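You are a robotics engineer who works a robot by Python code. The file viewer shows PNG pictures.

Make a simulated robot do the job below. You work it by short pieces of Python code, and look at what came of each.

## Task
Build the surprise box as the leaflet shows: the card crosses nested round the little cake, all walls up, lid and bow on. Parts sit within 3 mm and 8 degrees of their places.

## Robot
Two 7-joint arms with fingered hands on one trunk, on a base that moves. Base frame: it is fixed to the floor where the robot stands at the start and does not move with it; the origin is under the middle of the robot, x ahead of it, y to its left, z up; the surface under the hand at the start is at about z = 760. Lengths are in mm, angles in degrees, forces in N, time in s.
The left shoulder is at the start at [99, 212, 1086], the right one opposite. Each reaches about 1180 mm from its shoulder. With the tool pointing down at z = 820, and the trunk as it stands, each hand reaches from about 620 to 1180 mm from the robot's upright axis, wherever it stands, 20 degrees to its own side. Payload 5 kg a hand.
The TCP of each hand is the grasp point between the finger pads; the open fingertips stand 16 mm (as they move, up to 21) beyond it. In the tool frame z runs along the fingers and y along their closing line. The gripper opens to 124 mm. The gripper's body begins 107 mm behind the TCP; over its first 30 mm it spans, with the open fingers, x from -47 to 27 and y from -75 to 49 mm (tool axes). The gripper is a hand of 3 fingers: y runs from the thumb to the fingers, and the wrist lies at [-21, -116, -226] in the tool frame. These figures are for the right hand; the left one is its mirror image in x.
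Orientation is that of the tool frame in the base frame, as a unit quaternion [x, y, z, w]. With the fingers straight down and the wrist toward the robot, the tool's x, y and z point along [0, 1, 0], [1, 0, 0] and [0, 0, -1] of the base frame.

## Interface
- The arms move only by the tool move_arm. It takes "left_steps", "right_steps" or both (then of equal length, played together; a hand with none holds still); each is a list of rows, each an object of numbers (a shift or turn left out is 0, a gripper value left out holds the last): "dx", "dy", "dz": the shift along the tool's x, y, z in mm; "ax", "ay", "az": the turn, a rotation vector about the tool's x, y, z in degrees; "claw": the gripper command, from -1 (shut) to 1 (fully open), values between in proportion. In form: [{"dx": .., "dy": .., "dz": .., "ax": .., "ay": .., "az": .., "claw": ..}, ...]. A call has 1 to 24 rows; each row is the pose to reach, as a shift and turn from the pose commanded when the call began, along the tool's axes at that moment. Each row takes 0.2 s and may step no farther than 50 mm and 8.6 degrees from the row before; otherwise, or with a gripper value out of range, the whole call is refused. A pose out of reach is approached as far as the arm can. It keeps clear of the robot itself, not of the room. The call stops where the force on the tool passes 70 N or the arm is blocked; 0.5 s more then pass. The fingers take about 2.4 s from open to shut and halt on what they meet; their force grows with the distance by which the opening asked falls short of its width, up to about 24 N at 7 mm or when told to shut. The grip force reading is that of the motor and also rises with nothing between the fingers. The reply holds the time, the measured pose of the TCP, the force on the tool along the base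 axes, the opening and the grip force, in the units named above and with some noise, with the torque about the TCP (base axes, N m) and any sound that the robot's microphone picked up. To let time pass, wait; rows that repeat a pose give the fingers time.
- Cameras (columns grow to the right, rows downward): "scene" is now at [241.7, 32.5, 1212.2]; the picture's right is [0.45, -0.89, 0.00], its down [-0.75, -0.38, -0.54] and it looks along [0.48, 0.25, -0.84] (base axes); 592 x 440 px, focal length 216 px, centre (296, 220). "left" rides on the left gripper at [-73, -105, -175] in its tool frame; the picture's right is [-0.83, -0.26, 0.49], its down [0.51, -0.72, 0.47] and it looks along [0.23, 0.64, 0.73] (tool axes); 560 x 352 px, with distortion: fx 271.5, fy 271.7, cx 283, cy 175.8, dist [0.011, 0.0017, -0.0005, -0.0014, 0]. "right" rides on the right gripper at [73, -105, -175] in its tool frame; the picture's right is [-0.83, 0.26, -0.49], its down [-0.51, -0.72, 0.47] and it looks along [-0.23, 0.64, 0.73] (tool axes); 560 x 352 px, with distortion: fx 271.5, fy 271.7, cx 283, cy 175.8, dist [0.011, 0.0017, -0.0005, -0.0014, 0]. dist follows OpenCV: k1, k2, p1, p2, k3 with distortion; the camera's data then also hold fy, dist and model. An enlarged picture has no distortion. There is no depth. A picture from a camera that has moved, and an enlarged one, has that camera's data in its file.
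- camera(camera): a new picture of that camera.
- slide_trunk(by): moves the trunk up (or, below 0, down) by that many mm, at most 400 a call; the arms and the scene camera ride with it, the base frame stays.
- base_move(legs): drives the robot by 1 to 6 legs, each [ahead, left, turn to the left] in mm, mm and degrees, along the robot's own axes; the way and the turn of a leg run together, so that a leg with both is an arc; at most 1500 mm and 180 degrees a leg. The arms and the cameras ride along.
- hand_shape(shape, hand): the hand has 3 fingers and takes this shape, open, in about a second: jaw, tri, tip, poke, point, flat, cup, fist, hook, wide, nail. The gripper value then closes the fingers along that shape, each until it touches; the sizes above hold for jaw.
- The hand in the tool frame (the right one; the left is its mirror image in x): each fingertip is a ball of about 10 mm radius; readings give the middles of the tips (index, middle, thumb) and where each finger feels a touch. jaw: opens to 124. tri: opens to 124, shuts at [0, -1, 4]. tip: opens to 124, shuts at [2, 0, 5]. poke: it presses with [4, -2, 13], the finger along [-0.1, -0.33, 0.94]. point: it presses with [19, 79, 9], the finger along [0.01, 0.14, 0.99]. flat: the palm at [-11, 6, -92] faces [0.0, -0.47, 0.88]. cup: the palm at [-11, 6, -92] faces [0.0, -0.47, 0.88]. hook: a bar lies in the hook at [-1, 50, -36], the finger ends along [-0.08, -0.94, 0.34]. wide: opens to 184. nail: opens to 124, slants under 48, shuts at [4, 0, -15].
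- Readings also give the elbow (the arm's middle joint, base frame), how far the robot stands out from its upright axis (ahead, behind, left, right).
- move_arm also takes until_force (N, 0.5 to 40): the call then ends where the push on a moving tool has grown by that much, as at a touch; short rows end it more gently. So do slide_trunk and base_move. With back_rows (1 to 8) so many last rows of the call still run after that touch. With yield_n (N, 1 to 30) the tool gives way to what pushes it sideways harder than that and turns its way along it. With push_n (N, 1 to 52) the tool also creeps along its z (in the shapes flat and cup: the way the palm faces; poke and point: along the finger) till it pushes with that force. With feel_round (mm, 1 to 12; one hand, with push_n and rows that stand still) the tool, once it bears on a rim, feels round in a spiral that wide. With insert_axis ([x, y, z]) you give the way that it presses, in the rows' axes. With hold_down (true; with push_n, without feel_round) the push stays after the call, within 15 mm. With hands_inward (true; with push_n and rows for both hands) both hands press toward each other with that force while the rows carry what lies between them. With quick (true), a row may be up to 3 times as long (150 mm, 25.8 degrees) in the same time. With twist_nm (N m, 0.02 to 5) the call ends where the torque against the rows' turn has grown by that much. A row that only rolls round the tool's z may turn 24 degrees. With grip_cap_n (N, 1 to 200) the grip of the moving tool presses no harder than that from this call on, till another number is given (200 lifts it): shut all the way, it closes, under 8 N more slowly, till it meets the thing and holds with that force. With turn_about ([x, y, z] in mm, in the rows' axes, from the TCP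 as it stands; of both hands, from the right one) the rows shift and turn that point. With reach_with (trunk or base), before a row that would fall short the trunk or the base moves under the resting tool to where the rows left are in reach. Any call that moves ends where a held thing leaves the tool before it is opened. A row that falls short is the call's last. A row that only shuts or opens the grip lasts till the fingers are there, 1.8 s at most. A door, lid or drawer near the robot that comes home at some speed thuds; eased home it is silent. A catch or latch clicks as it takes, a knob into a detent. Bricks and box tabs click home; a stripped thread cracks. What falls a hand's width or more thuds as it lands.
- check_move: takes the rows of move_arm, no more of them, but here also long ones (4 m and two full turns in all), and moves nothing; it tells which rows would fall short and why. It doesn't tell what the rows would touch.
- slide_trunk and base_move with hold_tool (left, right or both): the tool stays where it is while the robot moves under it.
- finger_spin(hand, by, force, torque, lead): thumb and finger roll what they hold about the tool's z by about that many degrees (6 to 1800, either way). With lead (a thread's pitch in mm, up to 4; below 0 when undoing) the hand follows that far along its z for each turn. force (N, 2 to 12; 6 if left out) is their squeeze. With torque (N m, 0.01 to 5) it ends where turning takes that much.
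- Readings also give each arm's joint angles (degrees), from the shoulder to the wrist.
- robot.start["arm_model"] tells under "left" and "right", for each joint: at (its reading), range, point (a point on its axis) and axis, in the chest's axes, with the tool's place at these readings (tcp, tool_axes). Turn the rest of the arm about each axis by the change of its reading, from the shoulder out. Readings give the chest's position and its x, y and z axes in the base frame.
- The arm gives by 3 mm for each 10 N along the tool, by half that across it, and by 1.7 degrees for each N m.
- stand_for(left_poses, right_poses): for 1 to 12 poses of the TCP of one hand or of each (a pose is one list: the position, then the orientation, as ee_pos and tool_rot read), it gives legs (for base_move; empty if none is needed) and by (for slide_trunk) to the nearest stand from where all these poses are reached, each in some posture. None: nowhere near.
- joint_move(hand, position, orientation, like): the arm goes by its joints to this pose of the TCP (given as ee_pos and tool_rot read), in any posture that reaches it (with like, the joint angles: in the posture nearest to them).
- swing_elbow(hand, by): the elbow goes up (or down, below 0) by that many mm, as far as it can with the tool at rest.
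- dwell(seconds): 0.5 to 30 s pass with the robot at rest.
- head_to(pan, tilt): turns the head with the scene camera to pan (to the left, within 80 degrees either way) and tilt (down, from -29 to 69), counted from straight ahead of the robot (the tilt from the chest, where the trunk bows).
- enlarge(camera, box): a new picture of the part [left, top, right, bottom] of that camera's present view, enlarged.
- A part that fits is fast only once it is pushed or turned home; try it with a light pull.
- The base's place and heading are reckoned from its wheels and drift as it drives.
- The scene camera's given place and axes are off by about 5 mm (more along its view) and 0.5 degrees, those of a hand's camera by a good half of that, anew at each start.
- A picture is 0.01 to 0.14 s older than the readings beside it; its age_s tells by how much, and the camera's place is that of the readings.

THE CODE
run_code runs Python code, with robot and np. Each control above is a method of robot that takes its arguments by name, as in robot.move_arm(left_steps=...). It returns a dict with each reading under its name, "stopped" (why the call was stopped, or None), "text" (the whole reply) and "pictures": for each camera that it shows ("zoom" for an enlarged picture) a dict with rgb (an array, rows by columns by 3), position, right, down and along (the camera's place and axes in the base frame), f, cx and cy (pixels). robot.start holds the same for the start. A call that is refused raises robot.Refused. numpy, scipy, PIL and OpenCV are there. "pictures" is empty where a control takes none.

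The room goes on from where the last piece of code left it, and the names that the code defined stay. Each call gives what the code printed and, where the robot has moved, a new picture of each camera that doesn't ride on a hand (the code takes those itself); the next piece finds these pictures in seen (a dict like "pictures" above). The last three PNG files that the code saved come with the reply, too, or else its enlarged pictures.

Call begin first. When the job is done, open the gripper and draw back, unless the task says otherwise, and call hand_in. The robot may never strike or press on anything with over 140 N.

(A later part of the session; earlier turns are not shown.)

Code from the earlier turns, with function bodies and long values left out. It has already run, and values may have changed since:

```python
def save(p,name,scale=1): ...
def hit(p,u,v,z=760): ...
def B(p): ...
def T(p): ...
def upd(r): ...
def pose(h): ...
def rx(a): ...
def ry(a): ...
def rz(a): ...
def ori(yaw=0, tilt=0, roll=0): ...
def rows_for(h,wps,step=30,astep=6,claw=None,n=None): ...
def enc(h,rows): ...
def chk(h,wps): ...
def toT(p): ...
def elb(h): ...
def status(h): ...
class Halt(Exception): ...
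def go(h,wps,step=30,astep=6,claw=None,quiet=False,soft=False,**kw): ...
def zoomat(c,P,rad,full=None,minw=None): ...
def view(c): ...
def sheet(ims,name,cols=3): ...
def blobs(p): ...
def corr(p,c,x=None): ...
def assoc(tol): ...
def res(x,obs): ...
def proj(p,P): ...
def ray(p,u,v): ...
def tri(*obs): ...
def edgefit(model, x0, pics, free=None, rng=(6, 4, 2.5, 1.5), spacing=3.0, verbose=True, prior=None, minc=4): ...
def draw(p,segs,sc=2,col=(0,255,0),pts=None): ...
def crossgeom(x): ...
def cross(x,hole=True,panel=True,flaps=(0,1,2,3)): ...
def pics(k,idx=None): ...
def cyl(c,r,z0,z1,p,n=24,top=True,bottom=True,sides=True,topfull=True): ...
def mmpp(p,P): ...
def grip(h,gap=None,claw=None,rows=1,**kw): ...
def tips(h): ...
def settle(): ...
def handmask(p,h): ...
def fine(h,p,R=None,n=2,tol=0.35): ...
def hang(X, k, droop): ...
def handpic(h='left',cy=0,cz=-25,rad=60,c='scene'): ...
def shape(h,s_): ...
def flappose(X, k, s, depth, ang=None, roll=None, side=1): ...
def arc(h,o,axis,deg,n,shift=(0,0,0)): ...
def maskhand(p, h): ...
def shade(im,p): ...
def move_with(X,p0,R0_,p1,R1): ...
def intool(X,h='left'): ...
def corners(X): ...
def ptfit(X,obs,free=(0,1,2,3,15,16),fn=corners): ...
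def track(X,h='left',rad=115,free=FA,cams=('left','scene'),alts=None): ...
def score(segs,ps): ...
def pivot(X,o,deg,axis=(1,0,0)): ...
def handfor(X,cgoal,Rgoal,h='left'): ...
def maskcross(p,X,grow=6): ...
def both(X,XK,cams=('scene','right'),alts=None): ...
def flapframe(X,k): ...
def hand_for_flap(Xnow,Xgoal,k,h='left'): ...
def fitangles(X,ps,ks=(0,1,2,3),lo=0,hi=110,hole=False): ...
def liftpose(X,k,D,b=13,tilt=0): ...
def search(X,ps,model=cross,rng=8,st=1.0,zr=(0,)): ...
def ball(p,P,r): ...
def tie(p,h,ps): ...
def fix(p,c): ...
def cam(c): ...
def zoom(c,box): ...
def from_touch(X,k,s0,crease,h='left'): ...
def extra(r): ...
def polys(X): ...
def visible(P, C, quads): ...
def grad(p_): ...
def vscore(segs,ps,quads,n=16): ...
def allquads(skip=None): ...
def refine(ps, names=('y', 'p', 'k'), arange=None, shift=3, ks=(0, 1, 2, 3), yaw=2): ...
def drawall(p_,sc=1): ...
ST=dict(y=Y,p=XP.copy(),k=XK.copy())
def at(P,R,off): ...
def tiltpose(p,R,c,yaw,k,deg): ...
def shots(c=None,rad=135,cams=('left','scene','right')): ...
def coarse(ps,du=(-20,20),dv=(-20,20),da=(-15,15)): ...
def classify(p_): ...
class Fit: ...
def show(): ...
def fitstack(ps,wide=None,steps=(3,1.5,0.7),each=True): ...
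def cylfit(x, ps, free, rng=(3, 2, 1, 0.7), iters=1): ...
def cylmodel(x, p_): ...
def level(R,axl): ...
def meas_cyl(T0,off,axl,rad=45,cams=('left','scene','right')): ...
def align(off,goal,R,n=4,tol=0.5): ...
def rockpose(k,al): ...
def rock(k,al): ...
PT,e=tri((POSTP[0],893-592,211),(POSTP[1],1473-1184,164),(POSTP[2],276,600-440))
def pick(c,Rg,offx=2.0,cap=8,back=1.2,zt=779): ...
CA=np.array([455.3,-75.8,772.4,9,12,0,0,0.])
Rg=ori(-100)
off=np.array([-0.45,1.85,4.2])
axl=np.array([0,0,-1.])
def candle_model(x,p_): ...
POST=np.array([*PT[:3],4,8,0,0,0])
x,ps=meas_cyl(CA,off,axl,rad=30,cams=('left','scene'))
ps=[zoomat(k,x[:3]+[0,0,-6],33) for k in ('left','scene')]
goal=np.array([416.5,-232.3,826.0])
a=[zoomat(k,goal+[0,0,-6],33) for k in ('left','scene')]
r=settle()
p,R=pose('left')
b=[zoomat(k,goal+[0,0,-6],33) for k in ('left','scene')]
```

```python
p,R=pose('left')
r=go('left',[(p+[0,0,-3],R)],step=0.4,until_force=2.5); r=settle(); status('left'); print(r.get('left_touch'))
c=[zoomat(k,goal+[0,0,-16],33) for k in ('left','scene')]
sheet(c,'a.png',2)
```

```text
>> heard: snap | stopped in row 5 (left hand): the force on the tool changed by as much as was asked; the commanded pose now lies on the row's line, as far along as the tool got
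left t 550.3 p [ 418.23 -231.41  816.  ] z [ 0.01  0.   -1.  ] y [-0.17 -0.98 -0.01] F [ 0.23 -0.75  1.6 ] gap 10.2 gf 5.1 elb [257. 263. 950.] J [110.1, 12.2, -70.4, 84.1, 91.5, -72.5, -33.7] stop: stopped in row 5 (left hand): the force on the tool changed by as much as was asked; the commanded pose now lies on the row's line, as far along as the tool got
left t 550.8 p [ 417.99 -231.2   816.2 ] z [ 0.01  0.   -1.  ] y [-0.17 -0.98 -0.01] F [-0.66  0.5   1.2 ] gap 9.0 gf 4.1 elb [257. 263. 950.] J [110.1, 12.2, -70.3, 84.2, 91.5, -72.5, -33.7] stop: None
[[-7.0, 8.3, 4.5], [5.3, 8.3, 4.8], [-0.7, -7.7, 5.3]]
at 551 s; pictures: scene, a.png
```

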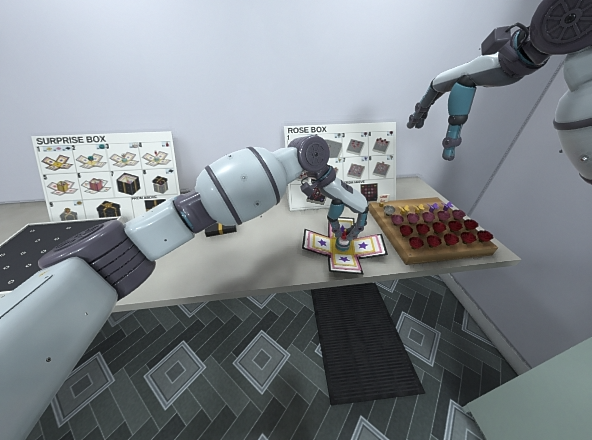

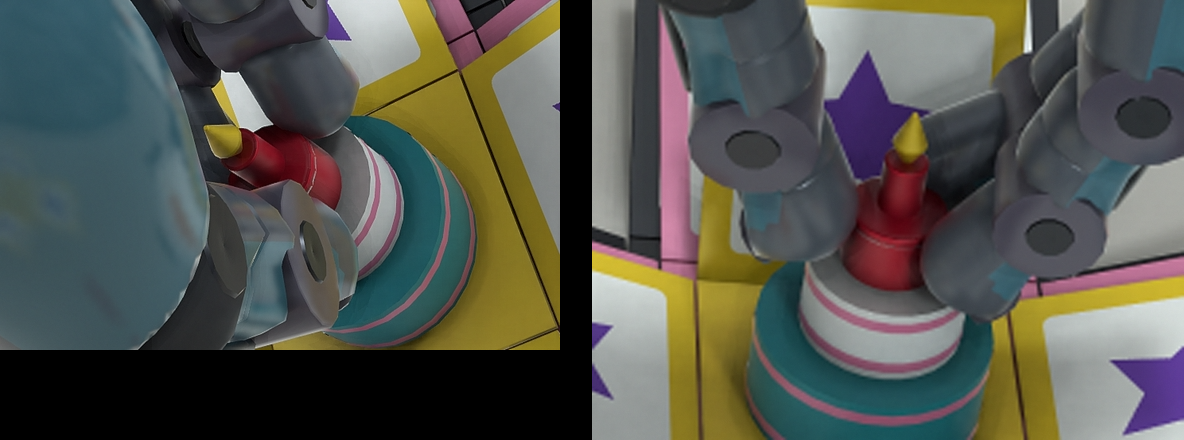

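```python
for g in (14,20,28):
    r=grip('left',gap=g,rows=1); print(r.get('left_touch'))
p,R=pose('left')
go('left',[(p+[0,0,15],R)],step=4)
go('left',[(p+[0,0,75],R),(np.array([440,-110,930.]),ori(-60))],step=15)
settle()
ps=shots(rad=130)
c=[zoomat(k,[416.6,-231.8,795],45) for k in ('left','scene','right')]
fitstack(ps)
sheet([drawall(p_,1) for p_ in ps]+c,'a.png',3)
```

```text
None
None
None
left t 554.5 p [ 417.68 -229.88  830.3 ] z [-0.    0.01 -1.  ] y [-0.17 -0.99 -0.  ] F [-0.11  1.02  0.4 ] gap 27.5 gf 0.0 elb [260. 263. 956.] J [110.8, 12.0, -69.7, 83.9, 92.2, -73.6, -33.2] stop: None
left t 557.6 p [ 440.22 -109.73  931.4 ] z [ 0.   -0.01 -1.  ] y [ 0.5  -0.87  0.01] F [-0.09  0.04  0.7 ] gap 27.5 gf 0.0 elb [ 236.  388. 1014.] J [116.7, 27.6, -67.1, 101.9, 77.1, -72.9, 11.6] stop: None
y [ 417.5 -231.8  -13.6] [58.5 16.5 17.2 18. ]
p [ 417.5 -232.7  -12.3] [17.  18.8 19.5 18.8]
k [ 416.6 -232.1  -14.3] [18.5 19.5 21.  21. ]
at 558 s; pictures: scene, a.png
```

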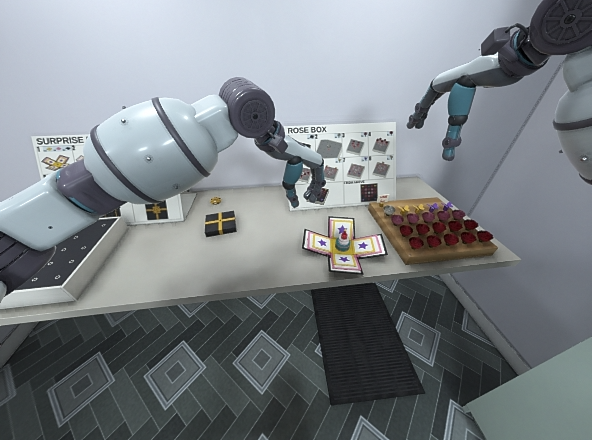

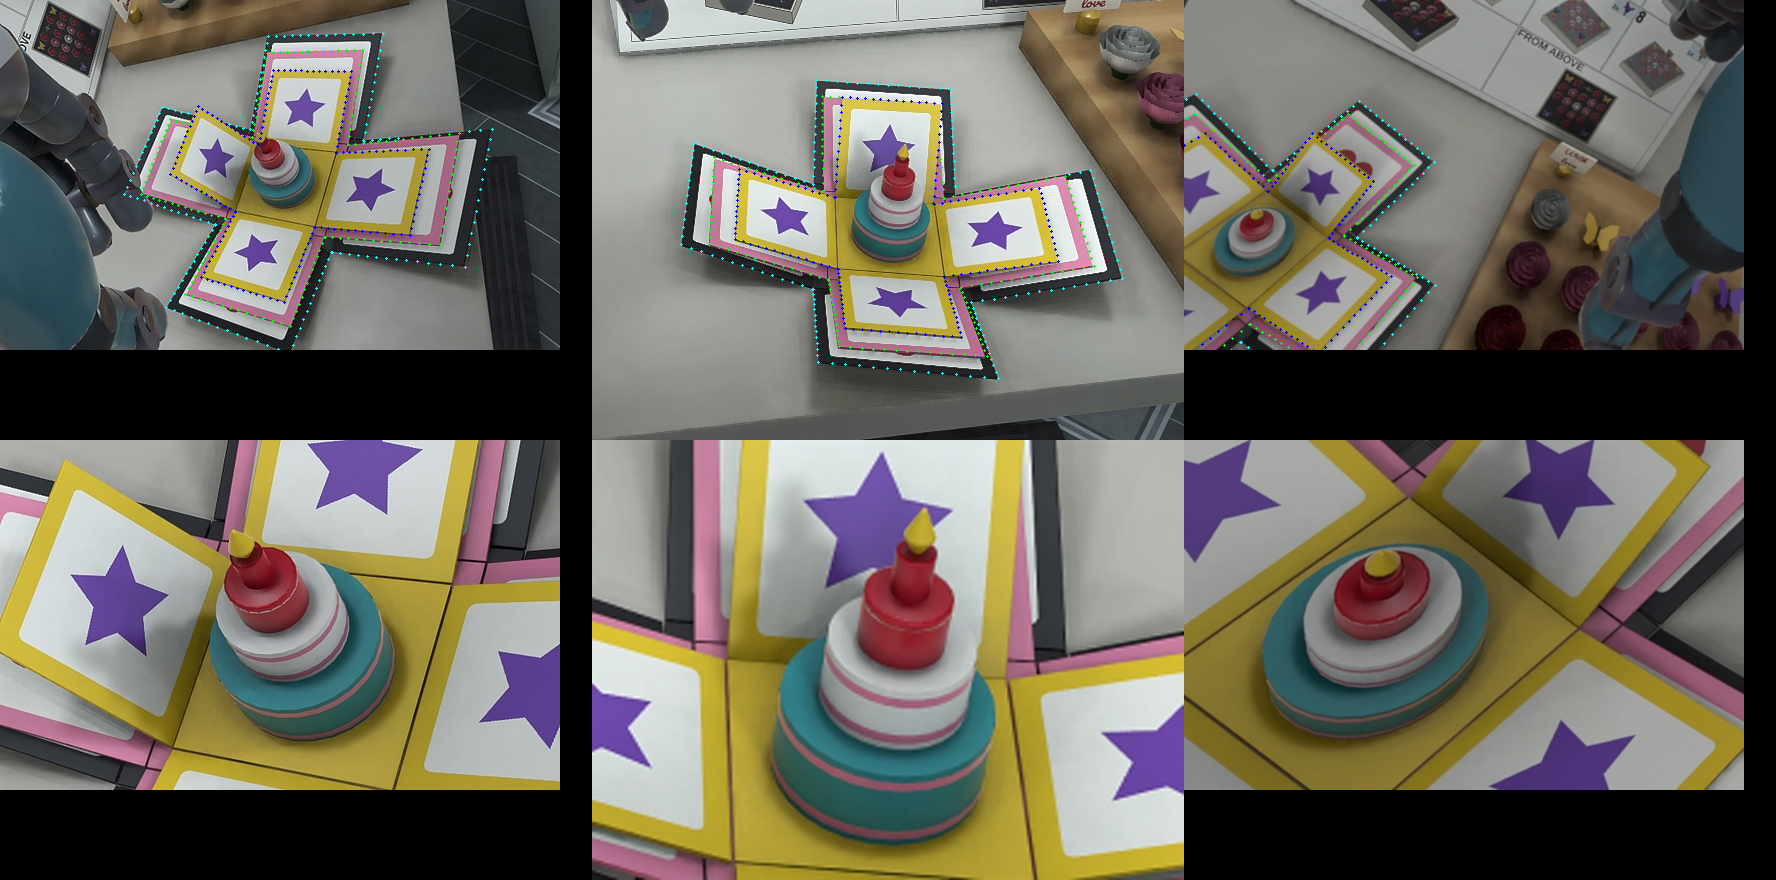

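```python
r=shape('left','poke'); print(r['left_fingertips']); status('left')
BO=np.array([-4,3,4.])
def flapdir(k):
    a=np.radians(ST['k'][3]+90*k); return np.array([np.cos(a),np.sin(a),0])
def FP(k,r,z,lat=0):
    e=flapdir(k); c=ST['k'][:3].copy(); c[2]=z; return c+e*r+np.array([-e[1],e[0],0])*lat
def FR(k): return ori(ST['k'][3]-(90 if k%2==0 else 0))
for k in range(4):
    w=[(at(FP(k,r_,z_),FR(k),BO),FR(k)) for r_,z_ in [(135,900),(135,783),(80,830),(41,822)]]
    t=chk('left',w); print(k,str(t)[:200])
go('left',[(at(FP(1,137,850),FR(1),BO),FR(1))],step=20); settle()
ps=[zoomat(k,FP(1,137,865),60) for k in ('left','scene','right')]
P=pose('left')[0]+pose('left')[1]@BO
sheet([draw(p_,None,1,pts=[P]) for p_ in ps if p_ is not None],'a.png',3)
```

```text
[[-3.1, 7.7, 5.8], [12.8, -3.2, -50.2], [-13.0, -1.8, -44.5]]
left t 559.7 p [ 437.83 -110.24  932.  ] z [ 0.01 -0.   -1.  ] y [ 0.5  -0.87  0.01] F [ 0.32 -0.03  0.1 ] gap 0.0 gf 0.1 elb [ 236.  389. 1012.] J [116.7, 27.5, -67.1, 101.9, 77.1, -73.0, 11.4] stop: None
0 every row is in reach
left fingertips at the last pose, as now bent (base frame): [[518.0, -49.0, 818.0], [533.0, -35.0, 874.0], [506.0, -42.0, 869.0]]
1 every row is in reach
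left fingertips at the last pose, as now bent (base frame): [[475.0, -8.0, 819.0], [460.0, 6.0, 875.0], [468.0, -20.0, 870.0]]
2 every row is in reach
left fingertips at the last pose, as now bent (base frame): [[437.0, -61.0, 819.0], [452.0, -47.0, 875.0], [425.0, -54.0, 870.0]]
3 every row is in reach
left fingertips at the last pose, as now bent (base frame): [[487.0, -89.0, 818.0], [473.0, -75.0, 874.0], [480.0, -101.0, 869.0]]
left t 561.9 p [449.94 -94.52 854.  ] z [-0.01  0.   -1.  ] y [ 0.97 -0.24 -0.01] F [-0.29  0.34 -0.1 ] gap 0.0 gf 0.1 elb [239. 374. 985.] J [114.0, 25.9, -74.3, 108.6, 48.8, -87.0, 63.3] stop: None
at 562 s; pictures: scene, a.png
```

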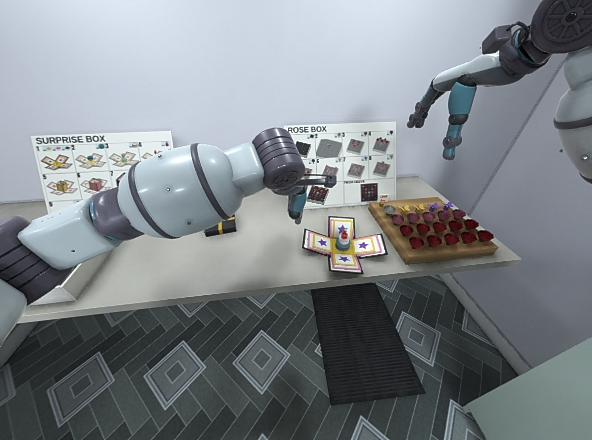

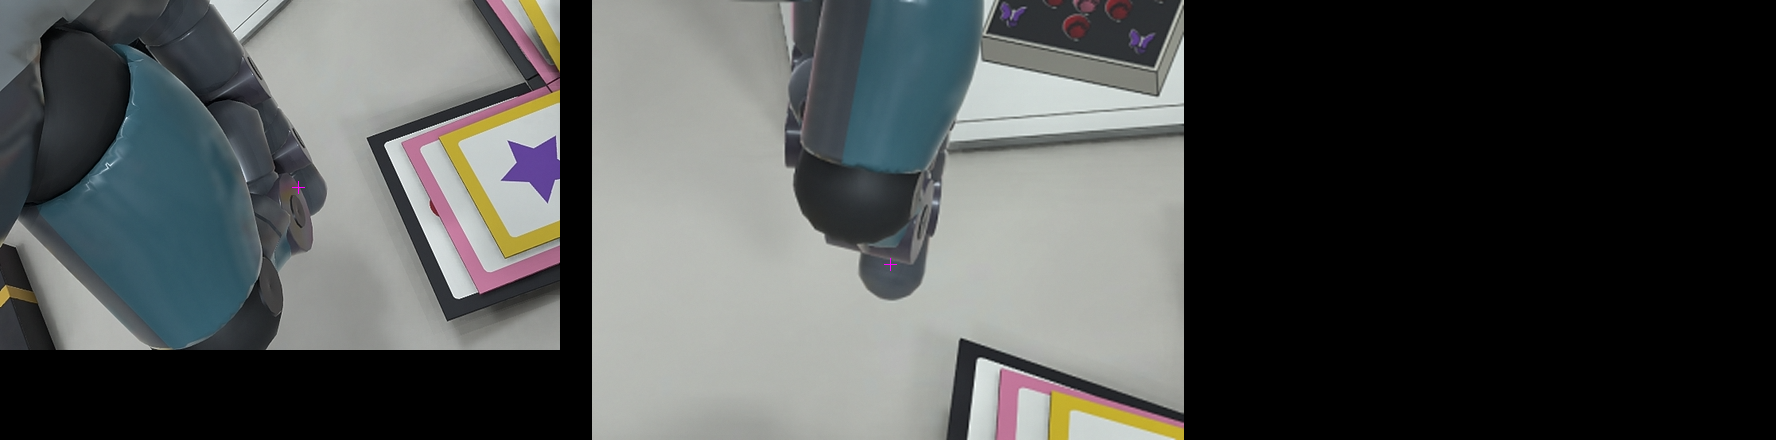

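```python
ft=np.mean([settle()['left_fingertips'] for i in range(2)],0); print(ft)
BO=ft[0].copy(); RB=9.2
def tiprz(n,th,L=None):
    X=ST[n]; L=L or X[5]; t=np.radians(th); return np.array([X[4]+L*np.cos(t),X[2]+L*np.sin(t)])
def ballgo(k,pts,step=4,lat=0,R=None,**kw):
    R=FR(k) if R is None else R
    return go('left',[(at(FP(k,r_,z_,lat),R,BO),R) for r_,z_ in pts],step=step,**kw)
def ballnow(k):
    p,R=pose('left'); b=p+R@BO; d=b-FP(k,0,b[2]); e=flapdir(k); return np.array([d@e,b[2],d@np.array([-e[1],e[0],0])])
def pushpt(n,th,below=4.0,gap=0):
    return tiprz(n,th)+[np.sqrt(RB**2-min(below,4)**2)+0.75+gap,-below]
def lift(k,n,th1,below=4.5,dth=3.0,**kw):
    th0=ST[n][7+k]; ths=np.linspace(th0,th1,max(2,int(abs(th1-th0)/dth)+1))
    pts=[pushpt(n,t,below) for t in ths]
    r=ballgo(k,pts,step=6,quiet=True,**kw); settle(); print('lift',n,k,'ball',ballnow(k),'goal',pts[-1],r['stopped']); return r
k=1
s=pushpt('k',ST['k'][7+k],4.5,gap=4)
ballgo(k,[s+[2,30],s+[1,5],s],step=10); settle(); print(ballnow(k),s)
a=[zoomat(c,FP(k,90,795),70) for c in ('left','scene')]
lift(k,'k',40,until_force=4)
b=[zoomat(c,FP(k,90,795),70) for c in ('left','scene')]
sheet(a+b,'a.png',2)
```

```text
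[[ -4.4   1.    3.4]
 [ 12.4  -3.8 -56.6]
 [ -8.3  -4.7 -50.2]]
left t 565.4 p [449.73 -99.1  785.4 ] z [ 0. -0. -1.] y [ 0.97 -0.24  0.  ] F [ 0.13  0.81 -0.9 ] gap 0.0 gf 0.0 elb [227. 379. 952.] J [109.6, 26.2, -77.9, 108.1, 43.2, -82.5, 65.0] stop: None
[132.81 782.52  -0.47] [133.65 784.32]
lift k 1 ball [116.09 809.28   0.64] goal [115.41 809.24] None
at 568 s; pictures: scene, a.png
```

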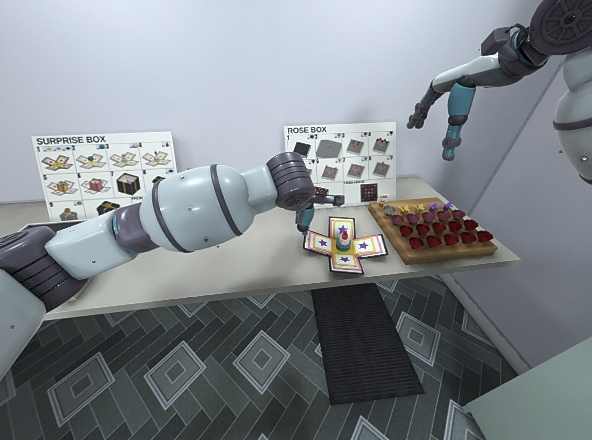

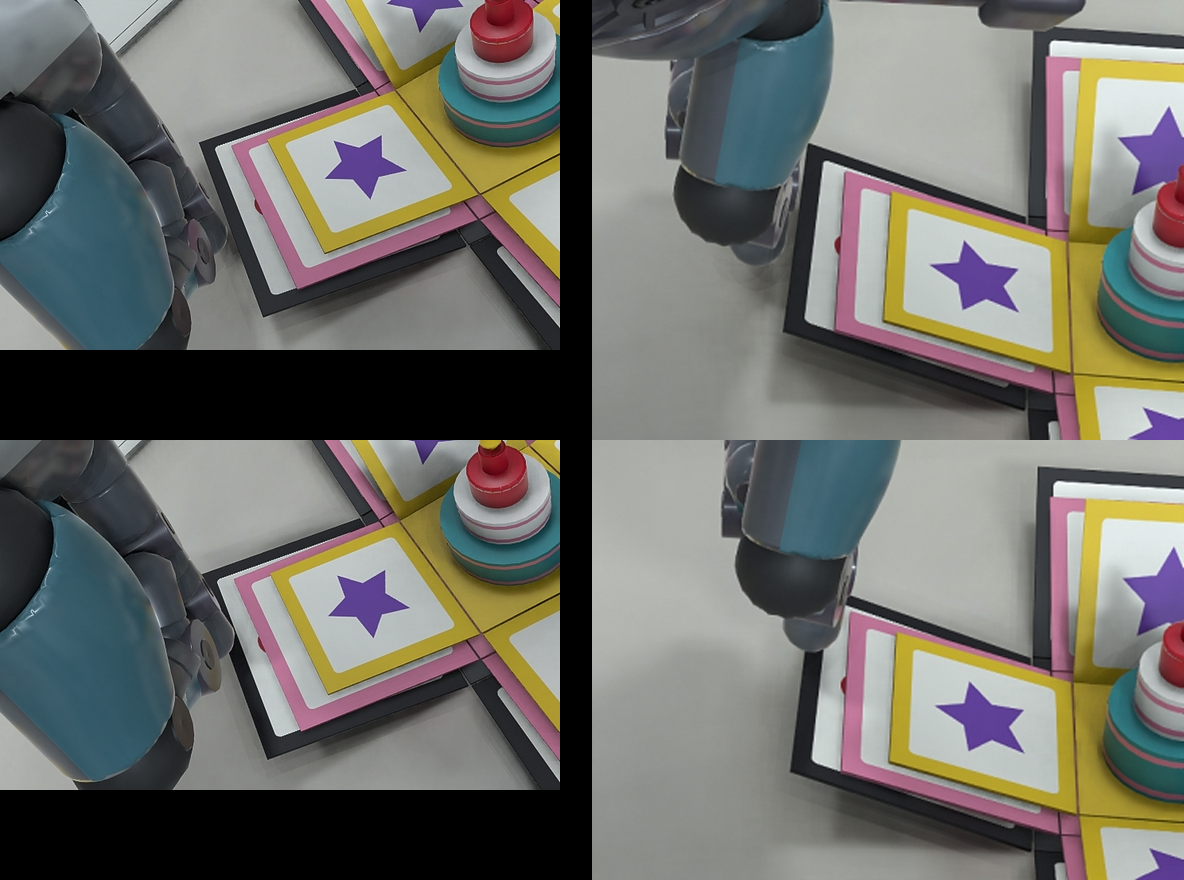

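```python
ps=shots(rad=130)
fitstack(ps,wide={('k',1):(10,32),('p',1):(10,32),('y',1):(10,32)})
sheet([drawall(p_,1) for p_ in ps],'a.png',3)
```

```text
y [ 416.4 -233.3  -13.6] [57.8 16.8 18.  18. ]
p [ 416.4 -233.9  -12.3] [16.2 19.  19.5 20.2]
k [ 415.5 -233.6  -14.1] [18.5 20.5 21.  21.8]
at 568 s; pictures: a.png
```

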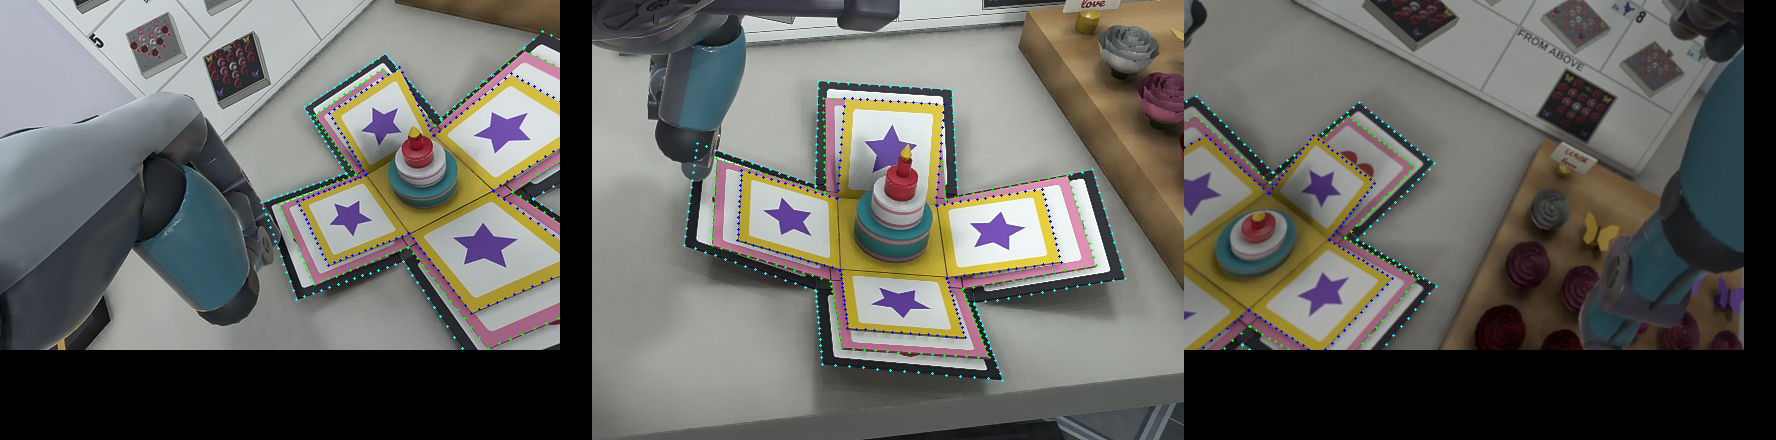

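```python
FD=np.array([0.1,-0.33,0.94])
def lean(k,R):
    a=-(R@FD); e=flapdir(k); v=np.array([a@e,a[2]]); return v/np.linalg.norm(v)
def pushpt2(k,R,n,th,d,gap=0):
    a=lean(k,R); nr=np.array([-a[1],a[0]]); return tiprz(n,th)-nr*(RB+0.3+gap)-a*d
def lift2(k,R,n,th1,d0=10,d1=3,dth=2.5,th0=None,**kw):
    th0=ST[n][7+k] if th0 is None else th0; m=max(2,int(abs(th1-th0)/dth)+1)
    pts=[pushpt2(k,R,n,t,d) for t,d in zip(np.linspace(th0,th1,m),np.linspace(d0,d1,m))]
    r=ballgo(k,pts,step=6,R=R,quiet=True,**kw); settle(); print('lift',n,k,'ball',ballnow(k),'goal',pts[-1],r['stopped']); return r
k=1; R1=ori(ST['k'][3],0,-48); print(lean(k,R1))
a_=lean(k,R1); s=pushpt2(k,R1,'k',ST['k'][7+k],10,gap=3)
w=[(at(FP(k,150,825),FR(k),BO),FR(k)),(at(FP(k,150,820),R1,BO),R1),(at(FP(k,*(s+a_*30)),R1,BO),R1),(at(FP(k,*s),R1,BO),R1)]
print(str(chk('left',w))[:100])
go('left',w[:3],step=12,astep=5)
go('left',w[3:],step=4,until_force=3); settle(); print(ballnow(k),s)
a=[zoomat(c,FP(k,90,795),70) for c in ('left','scene')]
sheet(a,'a.png',2)
```

```text
[0.67 0.74]
every row is in reach
left fingertips at the last pose, as now bent (base frame): [[456.0, 68.0, 775
left t 571.9 p [450.74 -90.08 796.4 ] z [-0.18 -0.72 -0.67] y [ 0.97 -0.25  0.01] F [ 0.98  0.78 -1.  ] gap 0.0 gf 0.1 elb [128. 469. 852.] J [90.1, 38.4, -60.1, 106.9, 64.9, -44.2, 60.6] stop: None
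left t 574.0 p [ 447.15 -109.52  774.  ] z [-0.18 -0.72 -0.67] y [ 0.97 -0.24 -0.01] F [-0.77 -0.54 -0.3 ] gap 0.0 gf 0.0 elb [129. 457. 840.] J [88.9, 36.6, -61.5, 106.2, 61.4, -43.4, 62.9] stop: None
[122.56 775.01  -1.59] [122.75 774.35]
at 574 s; pictures: scene, a.png
```

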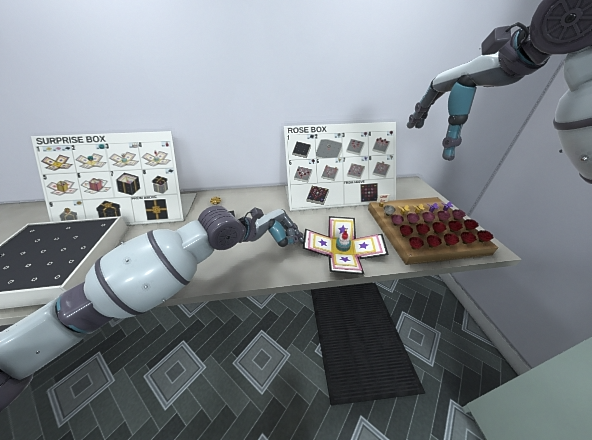

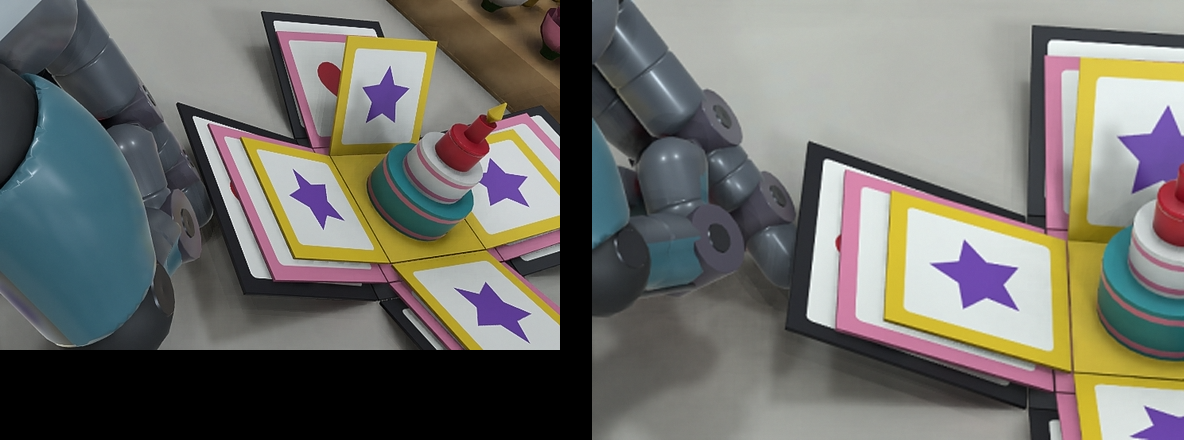

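```python
lift2(k,R1,'k',40,d0=11,d1=7,until_force=4)
b=[zoomat(c,FP(k,60,795),100) for c in ('left','scene','right')]
sheet([drawall(p_,1) for p_ in b],'a.png',3)
```

```text
lift k 1 ball [109.22 800.96   0.51] goal [108.76 802.19] None
at 577 s; pictures: scene, a.png
```

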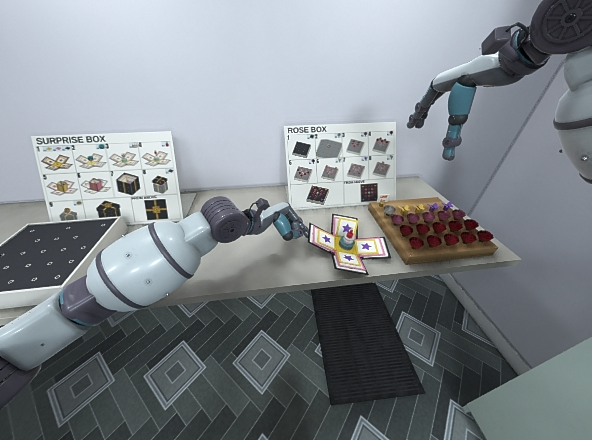

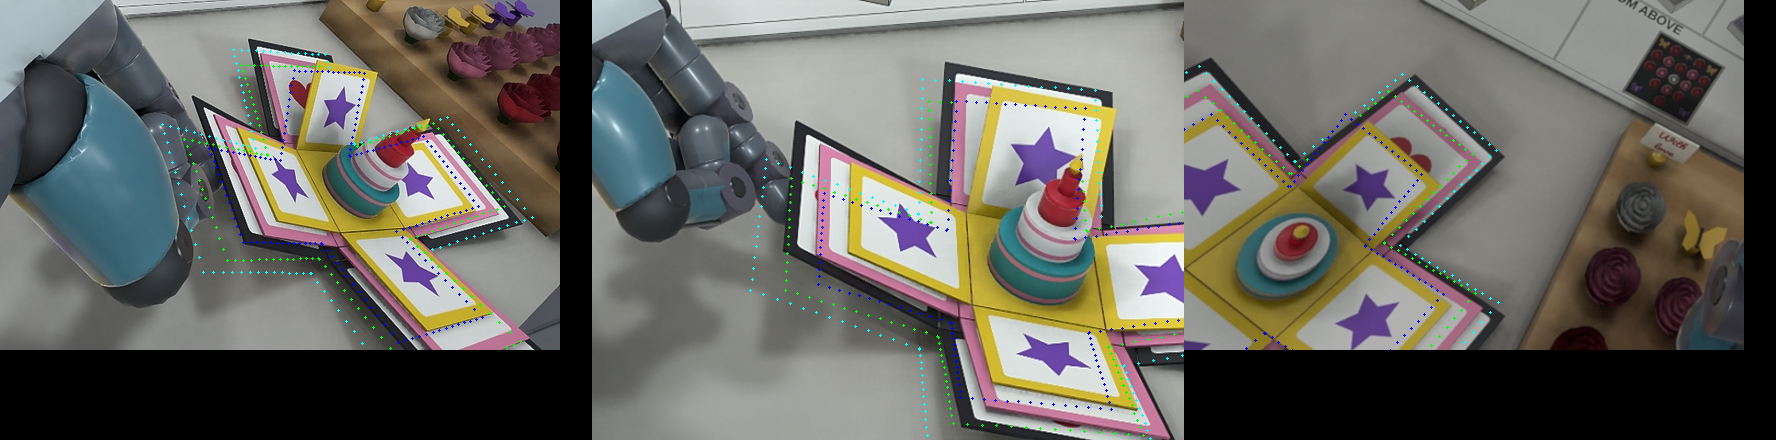

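```python
b0=ballnow(k)
pts=[b0[:2]+(np.array([117,774.0])-b0[:2])*t for t in np.linspace(0,1,14)[1:]]
ballgo(k,pts,step=3,R=R1,until_force=3)
a_=lean(k,R1)
ballgo(k,[pts[-1]+[12,2],pts[-1]+[12,2]+a_*45],step=6,R=R1); settle()
ps=shots(rad=130)
ST0={n:ST[n].copy() for n in ST}
fitstack(ps,wide={('k',1):(10,36),('p',1):(10,36),('y',1):(10,36)},steps=(4,2,1,0.6))
sheet([drawall(p_,1) for p_ in ps],'a.png',3)
```

```text
left t 580.1 p [ 443.56 -114.41  772.3 ] z [-0.18 -0.72 -0.67] y [ 0.97 -0.25  0.01] F [ 0.53 -0.55  0.2 ] gap 0.0 gf 0.0 elb [130. 452. 840.] J [88.9, 36.2, -61.7, 106.4, 60.8, -43.1, 62.9] stop: None
left t 582.5 p [454.26 -74.08 810.2 ] z [-0.18 -0.72 -0.67] y [ 0.97 -0.24 -0.01] F [-0.07  0.35 -0.4 ] gap 0.0 gf 0.1 elb [124. 478. 862.] J [90.8, 39.9, -59.4, 107.2, 67.3, -45.0, 60.0] stop: None
y [ 414.8 -240.3  -13.2] [57.  18.2 18.  17.2]
p [ 414.8 -241.2  -11.9] [17.  19.8 19.5 19.5]
k [ 413.9 -240.6  -13.9] [18.5 20.5 21.  21. ]
at 583 s; pictures: scene, a.png
```

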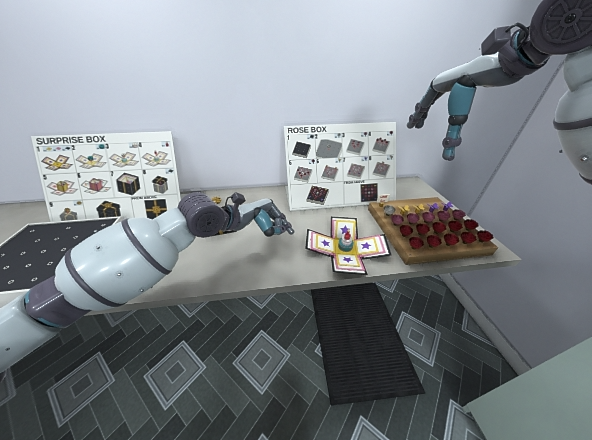

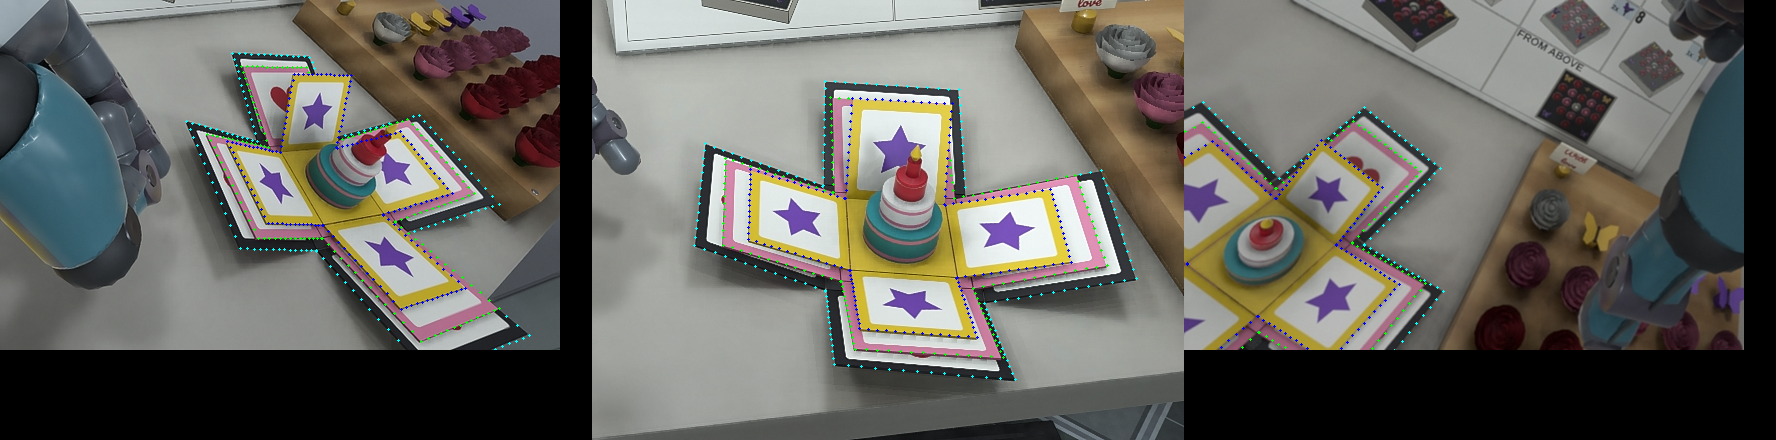

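```python
def flame(cams=('left','scene','right')):
    c=ST['k'][:3].copy(); c[2]=832; obs=[]; ims=[]
    for k_ in cams:
        z_=zoomat(k_,c,22)
        if z_ is None: continue
        ims.append(draw(z_,None,1,pts=[c+[0,0,dz] for dz in (-8,-4,0,4)]))
    return ims
ims=flame()
r=shape('right','poke'); settle(); r=settle(); BOR=np.array(r['right_fingertips'][0]); print(r['right_fingertips'])
sheet(ims,'a.png',3)
RH=ori(55,17); print(RH@np.array([-0.1,-0.33,0.94]))
c=ST['k'][:3].copy(); c[2]=890
print(str(chk('right',[(at(c,RH,BOR),RH)]))[:100])
```

```text
[[5.1, 1.8, 3.9], [-13.3, -3.7, -56.9], [9.6, -3.9, -51.2]]
[ 0.06 -0.09 -1.  ]
every row is in reach
right fingertips at the last pose, as now bent (base frame): [[477.0, -61.0, 8
at 586 s; pictures: scene, a.png
```

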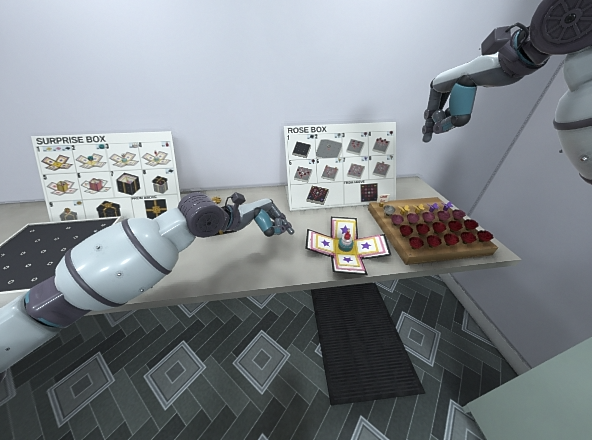

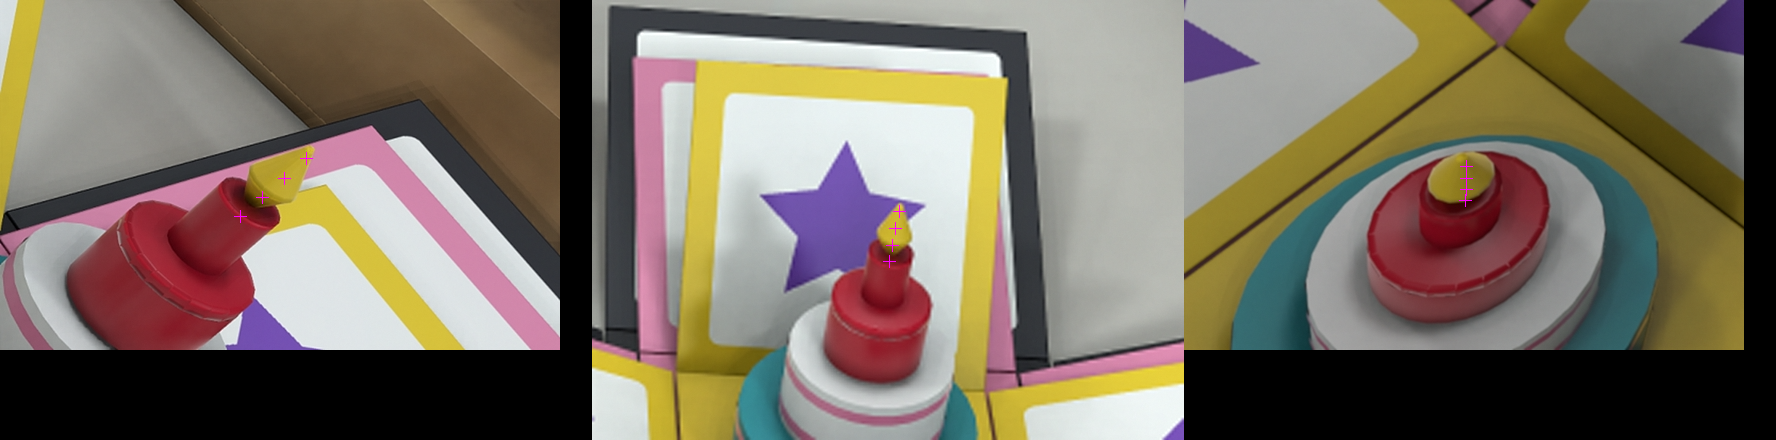

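```python
FL=np.array([414.3,-240.4,837.5])
RH=ori(50,19,4); print(RH@np.array([-0.1,-0.33,0.94]))
go('right',[(np.array([420,-300,1000.]),ori(20,12)),(at(FL+[0,0,70],RH,BOR),RH)],step=20,astep=5)
go('right',[(at(FL+[0,0,20],RH,BOR),RH)],step=10); fine('right',at(FL+[0,0,18],RH,BOR),RH)
p,R=pose('right'); B=p+R@BOR; print(B)
ps=[zoomat(k_,FL+[0,0,8],35) for k_ in ('left','scene','right')]
sheet([draw(p_,None,1,pts=[B,FL]) for p_ in ps if p_ is not None],'a.png',3)
```

```text
[ 0.02 -0.02 -1.  ]
right t 592.4 p [ 417.56 -246.55  910.4 ] z [ 0.17  0.29 -0.94] y [0.63 0.71 0.33] F [ 0.28 -0.12  0.  ] gap 0.1 gf 0.0 elb [   0. -599.  847.] J [72.2, 52.2, -16.2, 115.2, 84.0, -69.1, -10.2] stop: None
right t 594.7 p [ 417.88 -245.28  859.4 ] z [ 0.16  0.29 -0.94] y [0.62 0.71 0.32] F [ 0.38  0.38 -0.2 ] gap 0.1 gf 0.2 elb [ -24. -596.  829.] J [67.0, 51.9, -16.2, 114.7, 83.0, -65.7, -13.8] stop: None
right t 597.1 p [ 415.07 -245.5   857.  ] z [ 0.16  0.29 -0.94] y [0.63 0.71 0.33] F [-0.17 -0.15 -0.2 ] gap 0.1 gf 0.1 elb [ -25. -600.  832.] J [66.4, 52.1, -16.1, 115.0, 82.5, -65.3, -13.3] stop: None
[ 412.93 -239.81  854.26]
at 597 s; pictures: scene, a.png
```

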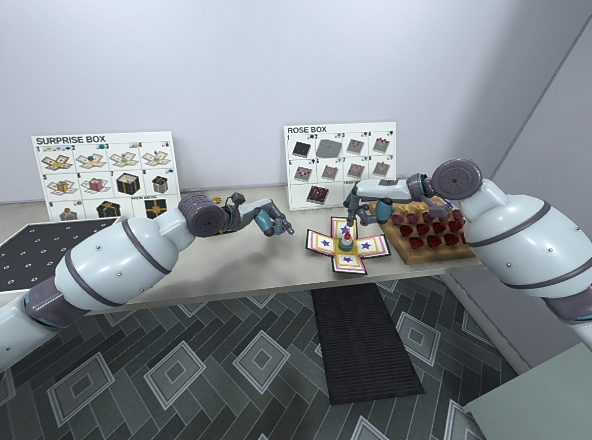

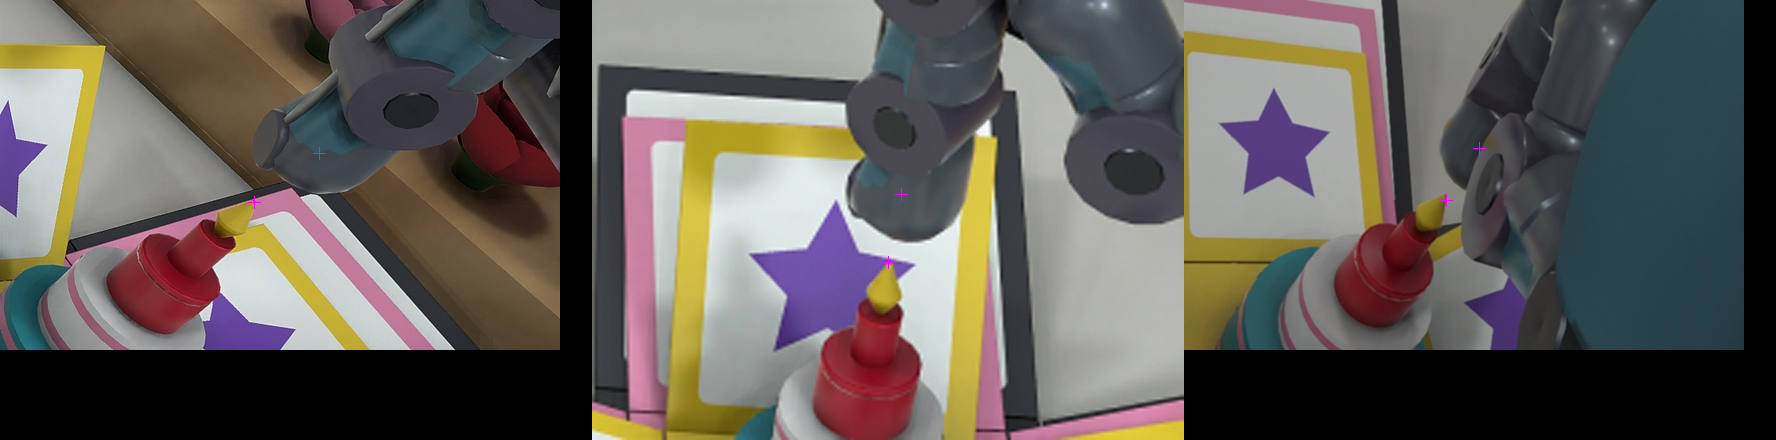

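```python
p,R=pose('right')
r=go('right',[(p+[1.0,0.7,-24],RH)],step=1.2,until_force=1.5); r=settle(); status('right'); print(r.get('right_touch'))
p,R=pose('right'); print('ball',p+R@BOR)
ps=[zoomat(k_,FL+[0,0,0],35) for k_ in ('left','scene','right')]
sheet([draw(p_,None,1,pts=[FL]) for p_ in ps if p_ is not None],'a.png',3)
```

```text
>> stopped in row 2 (right hand): the force on the tool changed by as much as was asked; the commanded pose now lies on the row's line, as far along as the tool got
right t 601.7 p [ 415.45 -243.59  847.8 ] z [ 0.16  0.29 -0.94] y [0.63 0.71 0.33] F [ 0.32 -0.79  0.1 ] gap 0.1 gf 0.0 elb [ -27. -600.  824.] J [65.7, 51.8, -16.4, 114.8, 82.0, -64.6, -13.8] stop: stopped in row 2 (right hand): the force on the tool changed by as much as was asked; the commanded pose now lies on the row's line, as far along as the tool got
right t 602.2 p [ 415.32 -243.65  847.7 ] z [ 0.16  0.29 -0.94] y [0.63 0.71 0.33] F [-0.97 -0.24  1.  ] gap 0.1 gf 0.0 elb [ -27. -595.  829.] J [65.7, 51.8, -16.4, 114.8, 82.0, -64.6, -13.8] stop: None
[[2.5, -1.8, 12.8], None, None]
ball [ 413.18 -237.95  844.96]
at 602 s; pictures: scene, a.png
```

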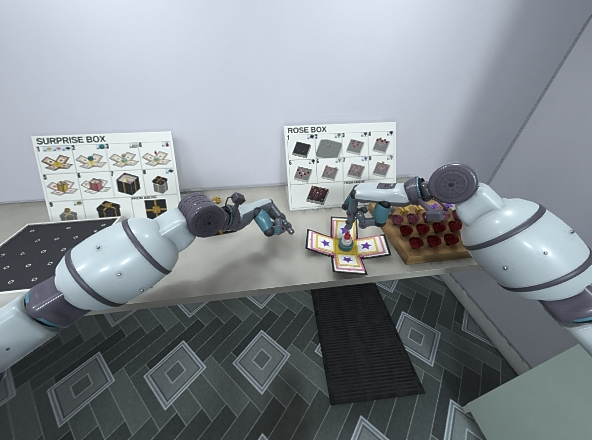

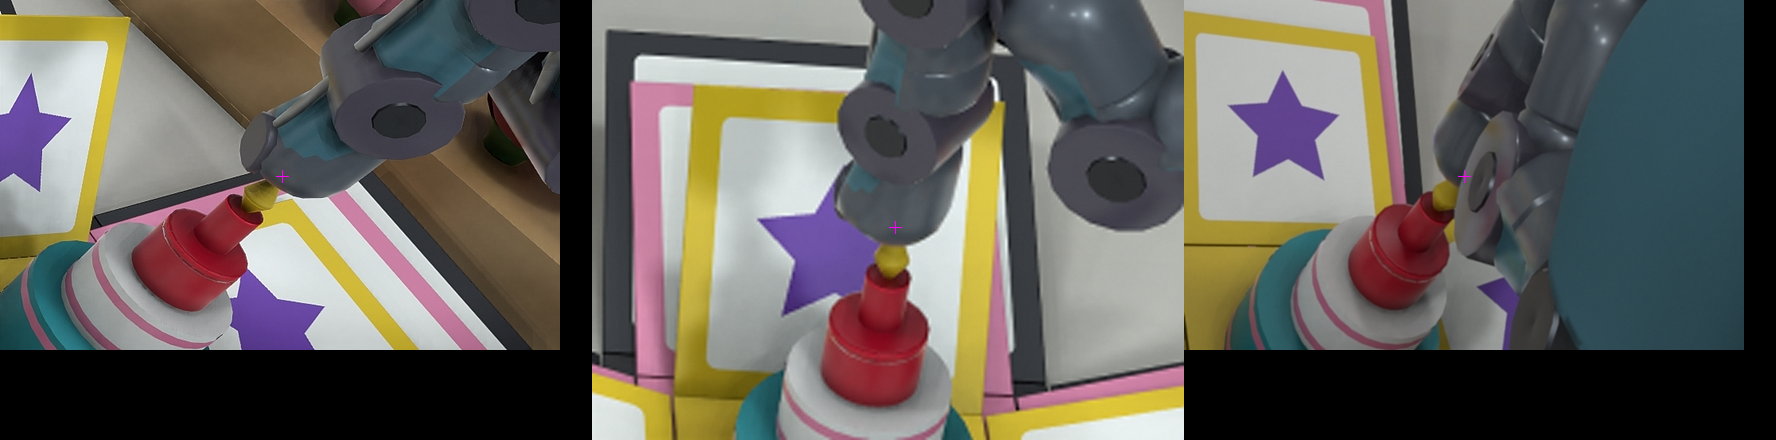

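```python
def holddown(h,n=4):
    r=upd(robot.move_arm(**{h+'_steps':[dict(dz=0)]*6},push_n=n,hold_down=True)); extra(r); status(h); print(r.get(h+'_touch')); return r
r=holddown('right'); print(r['text'][:600])
r=upd(robot.dwell(seconds=1)); print(r['right_contact_force'], r.get('right_mean force'))
ps=[zoomat(k_,FL+[0,0,0],35) for k_ in ('left','scene','right')]
sheet([draw(p_,None,1,pts=[FL]) for p_ in ps if p_ is not None],'a.png',3)
```

```text
>> right_still pressing with: 4
right t 603.6 p [ 415.66 -244.12  846.2 ] z [ 0.16  0.29 -0.94] y [0.62 0.71 0.33] F [0.26 0.11 3.  ] gap 0.1 gf 0.0 elb [ -25. -597.  824.] J [65.5, 51.8, -16.3, 114.9, 82.0, -64.5, -13.8] stop: None
[[2.2, -2.3, 10.2], None, None]
t: 603.6
left_ee_pos: [447.0, 109.0, 810.4]
left_tool_rot: [0.591, 0.696, -0.266, 0.309]
left_contact_force: [-0.4, -0.6, -0.3]
left_mean force: [-0.01, -0.24, -0.01]
left_moment: [-0.02, -0.04, 0.03]
left_finger_gap: 0.0
left_grip_force: 0.0
left_shape: poke
left_fingertips: [[-5.2, 0.9, 3.7], [12.4, -3.8, -56.6], [-8.3, -4.7, -50.2]]
left_joint angles: [90.8, 39.9, -59.4, 107.2, 67.3, -45.0, 60.0]
left_elbow: [-72.4, 487.2, 863.7]
right_ee_pos: [478.0, -62.3, 846.2]
right_tool_rot: [0.152, 0.974, 0.17, -0.008]
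right_contact_force: [0.2, 0.2, 3.0]
right_mean force: [-0.29, 0.14, 2.69]
right_s
[-0.7, 0.6, 2.9] [-0.33, 0.14, 3.61]
at 605 s; pictures: scene, a.png
```

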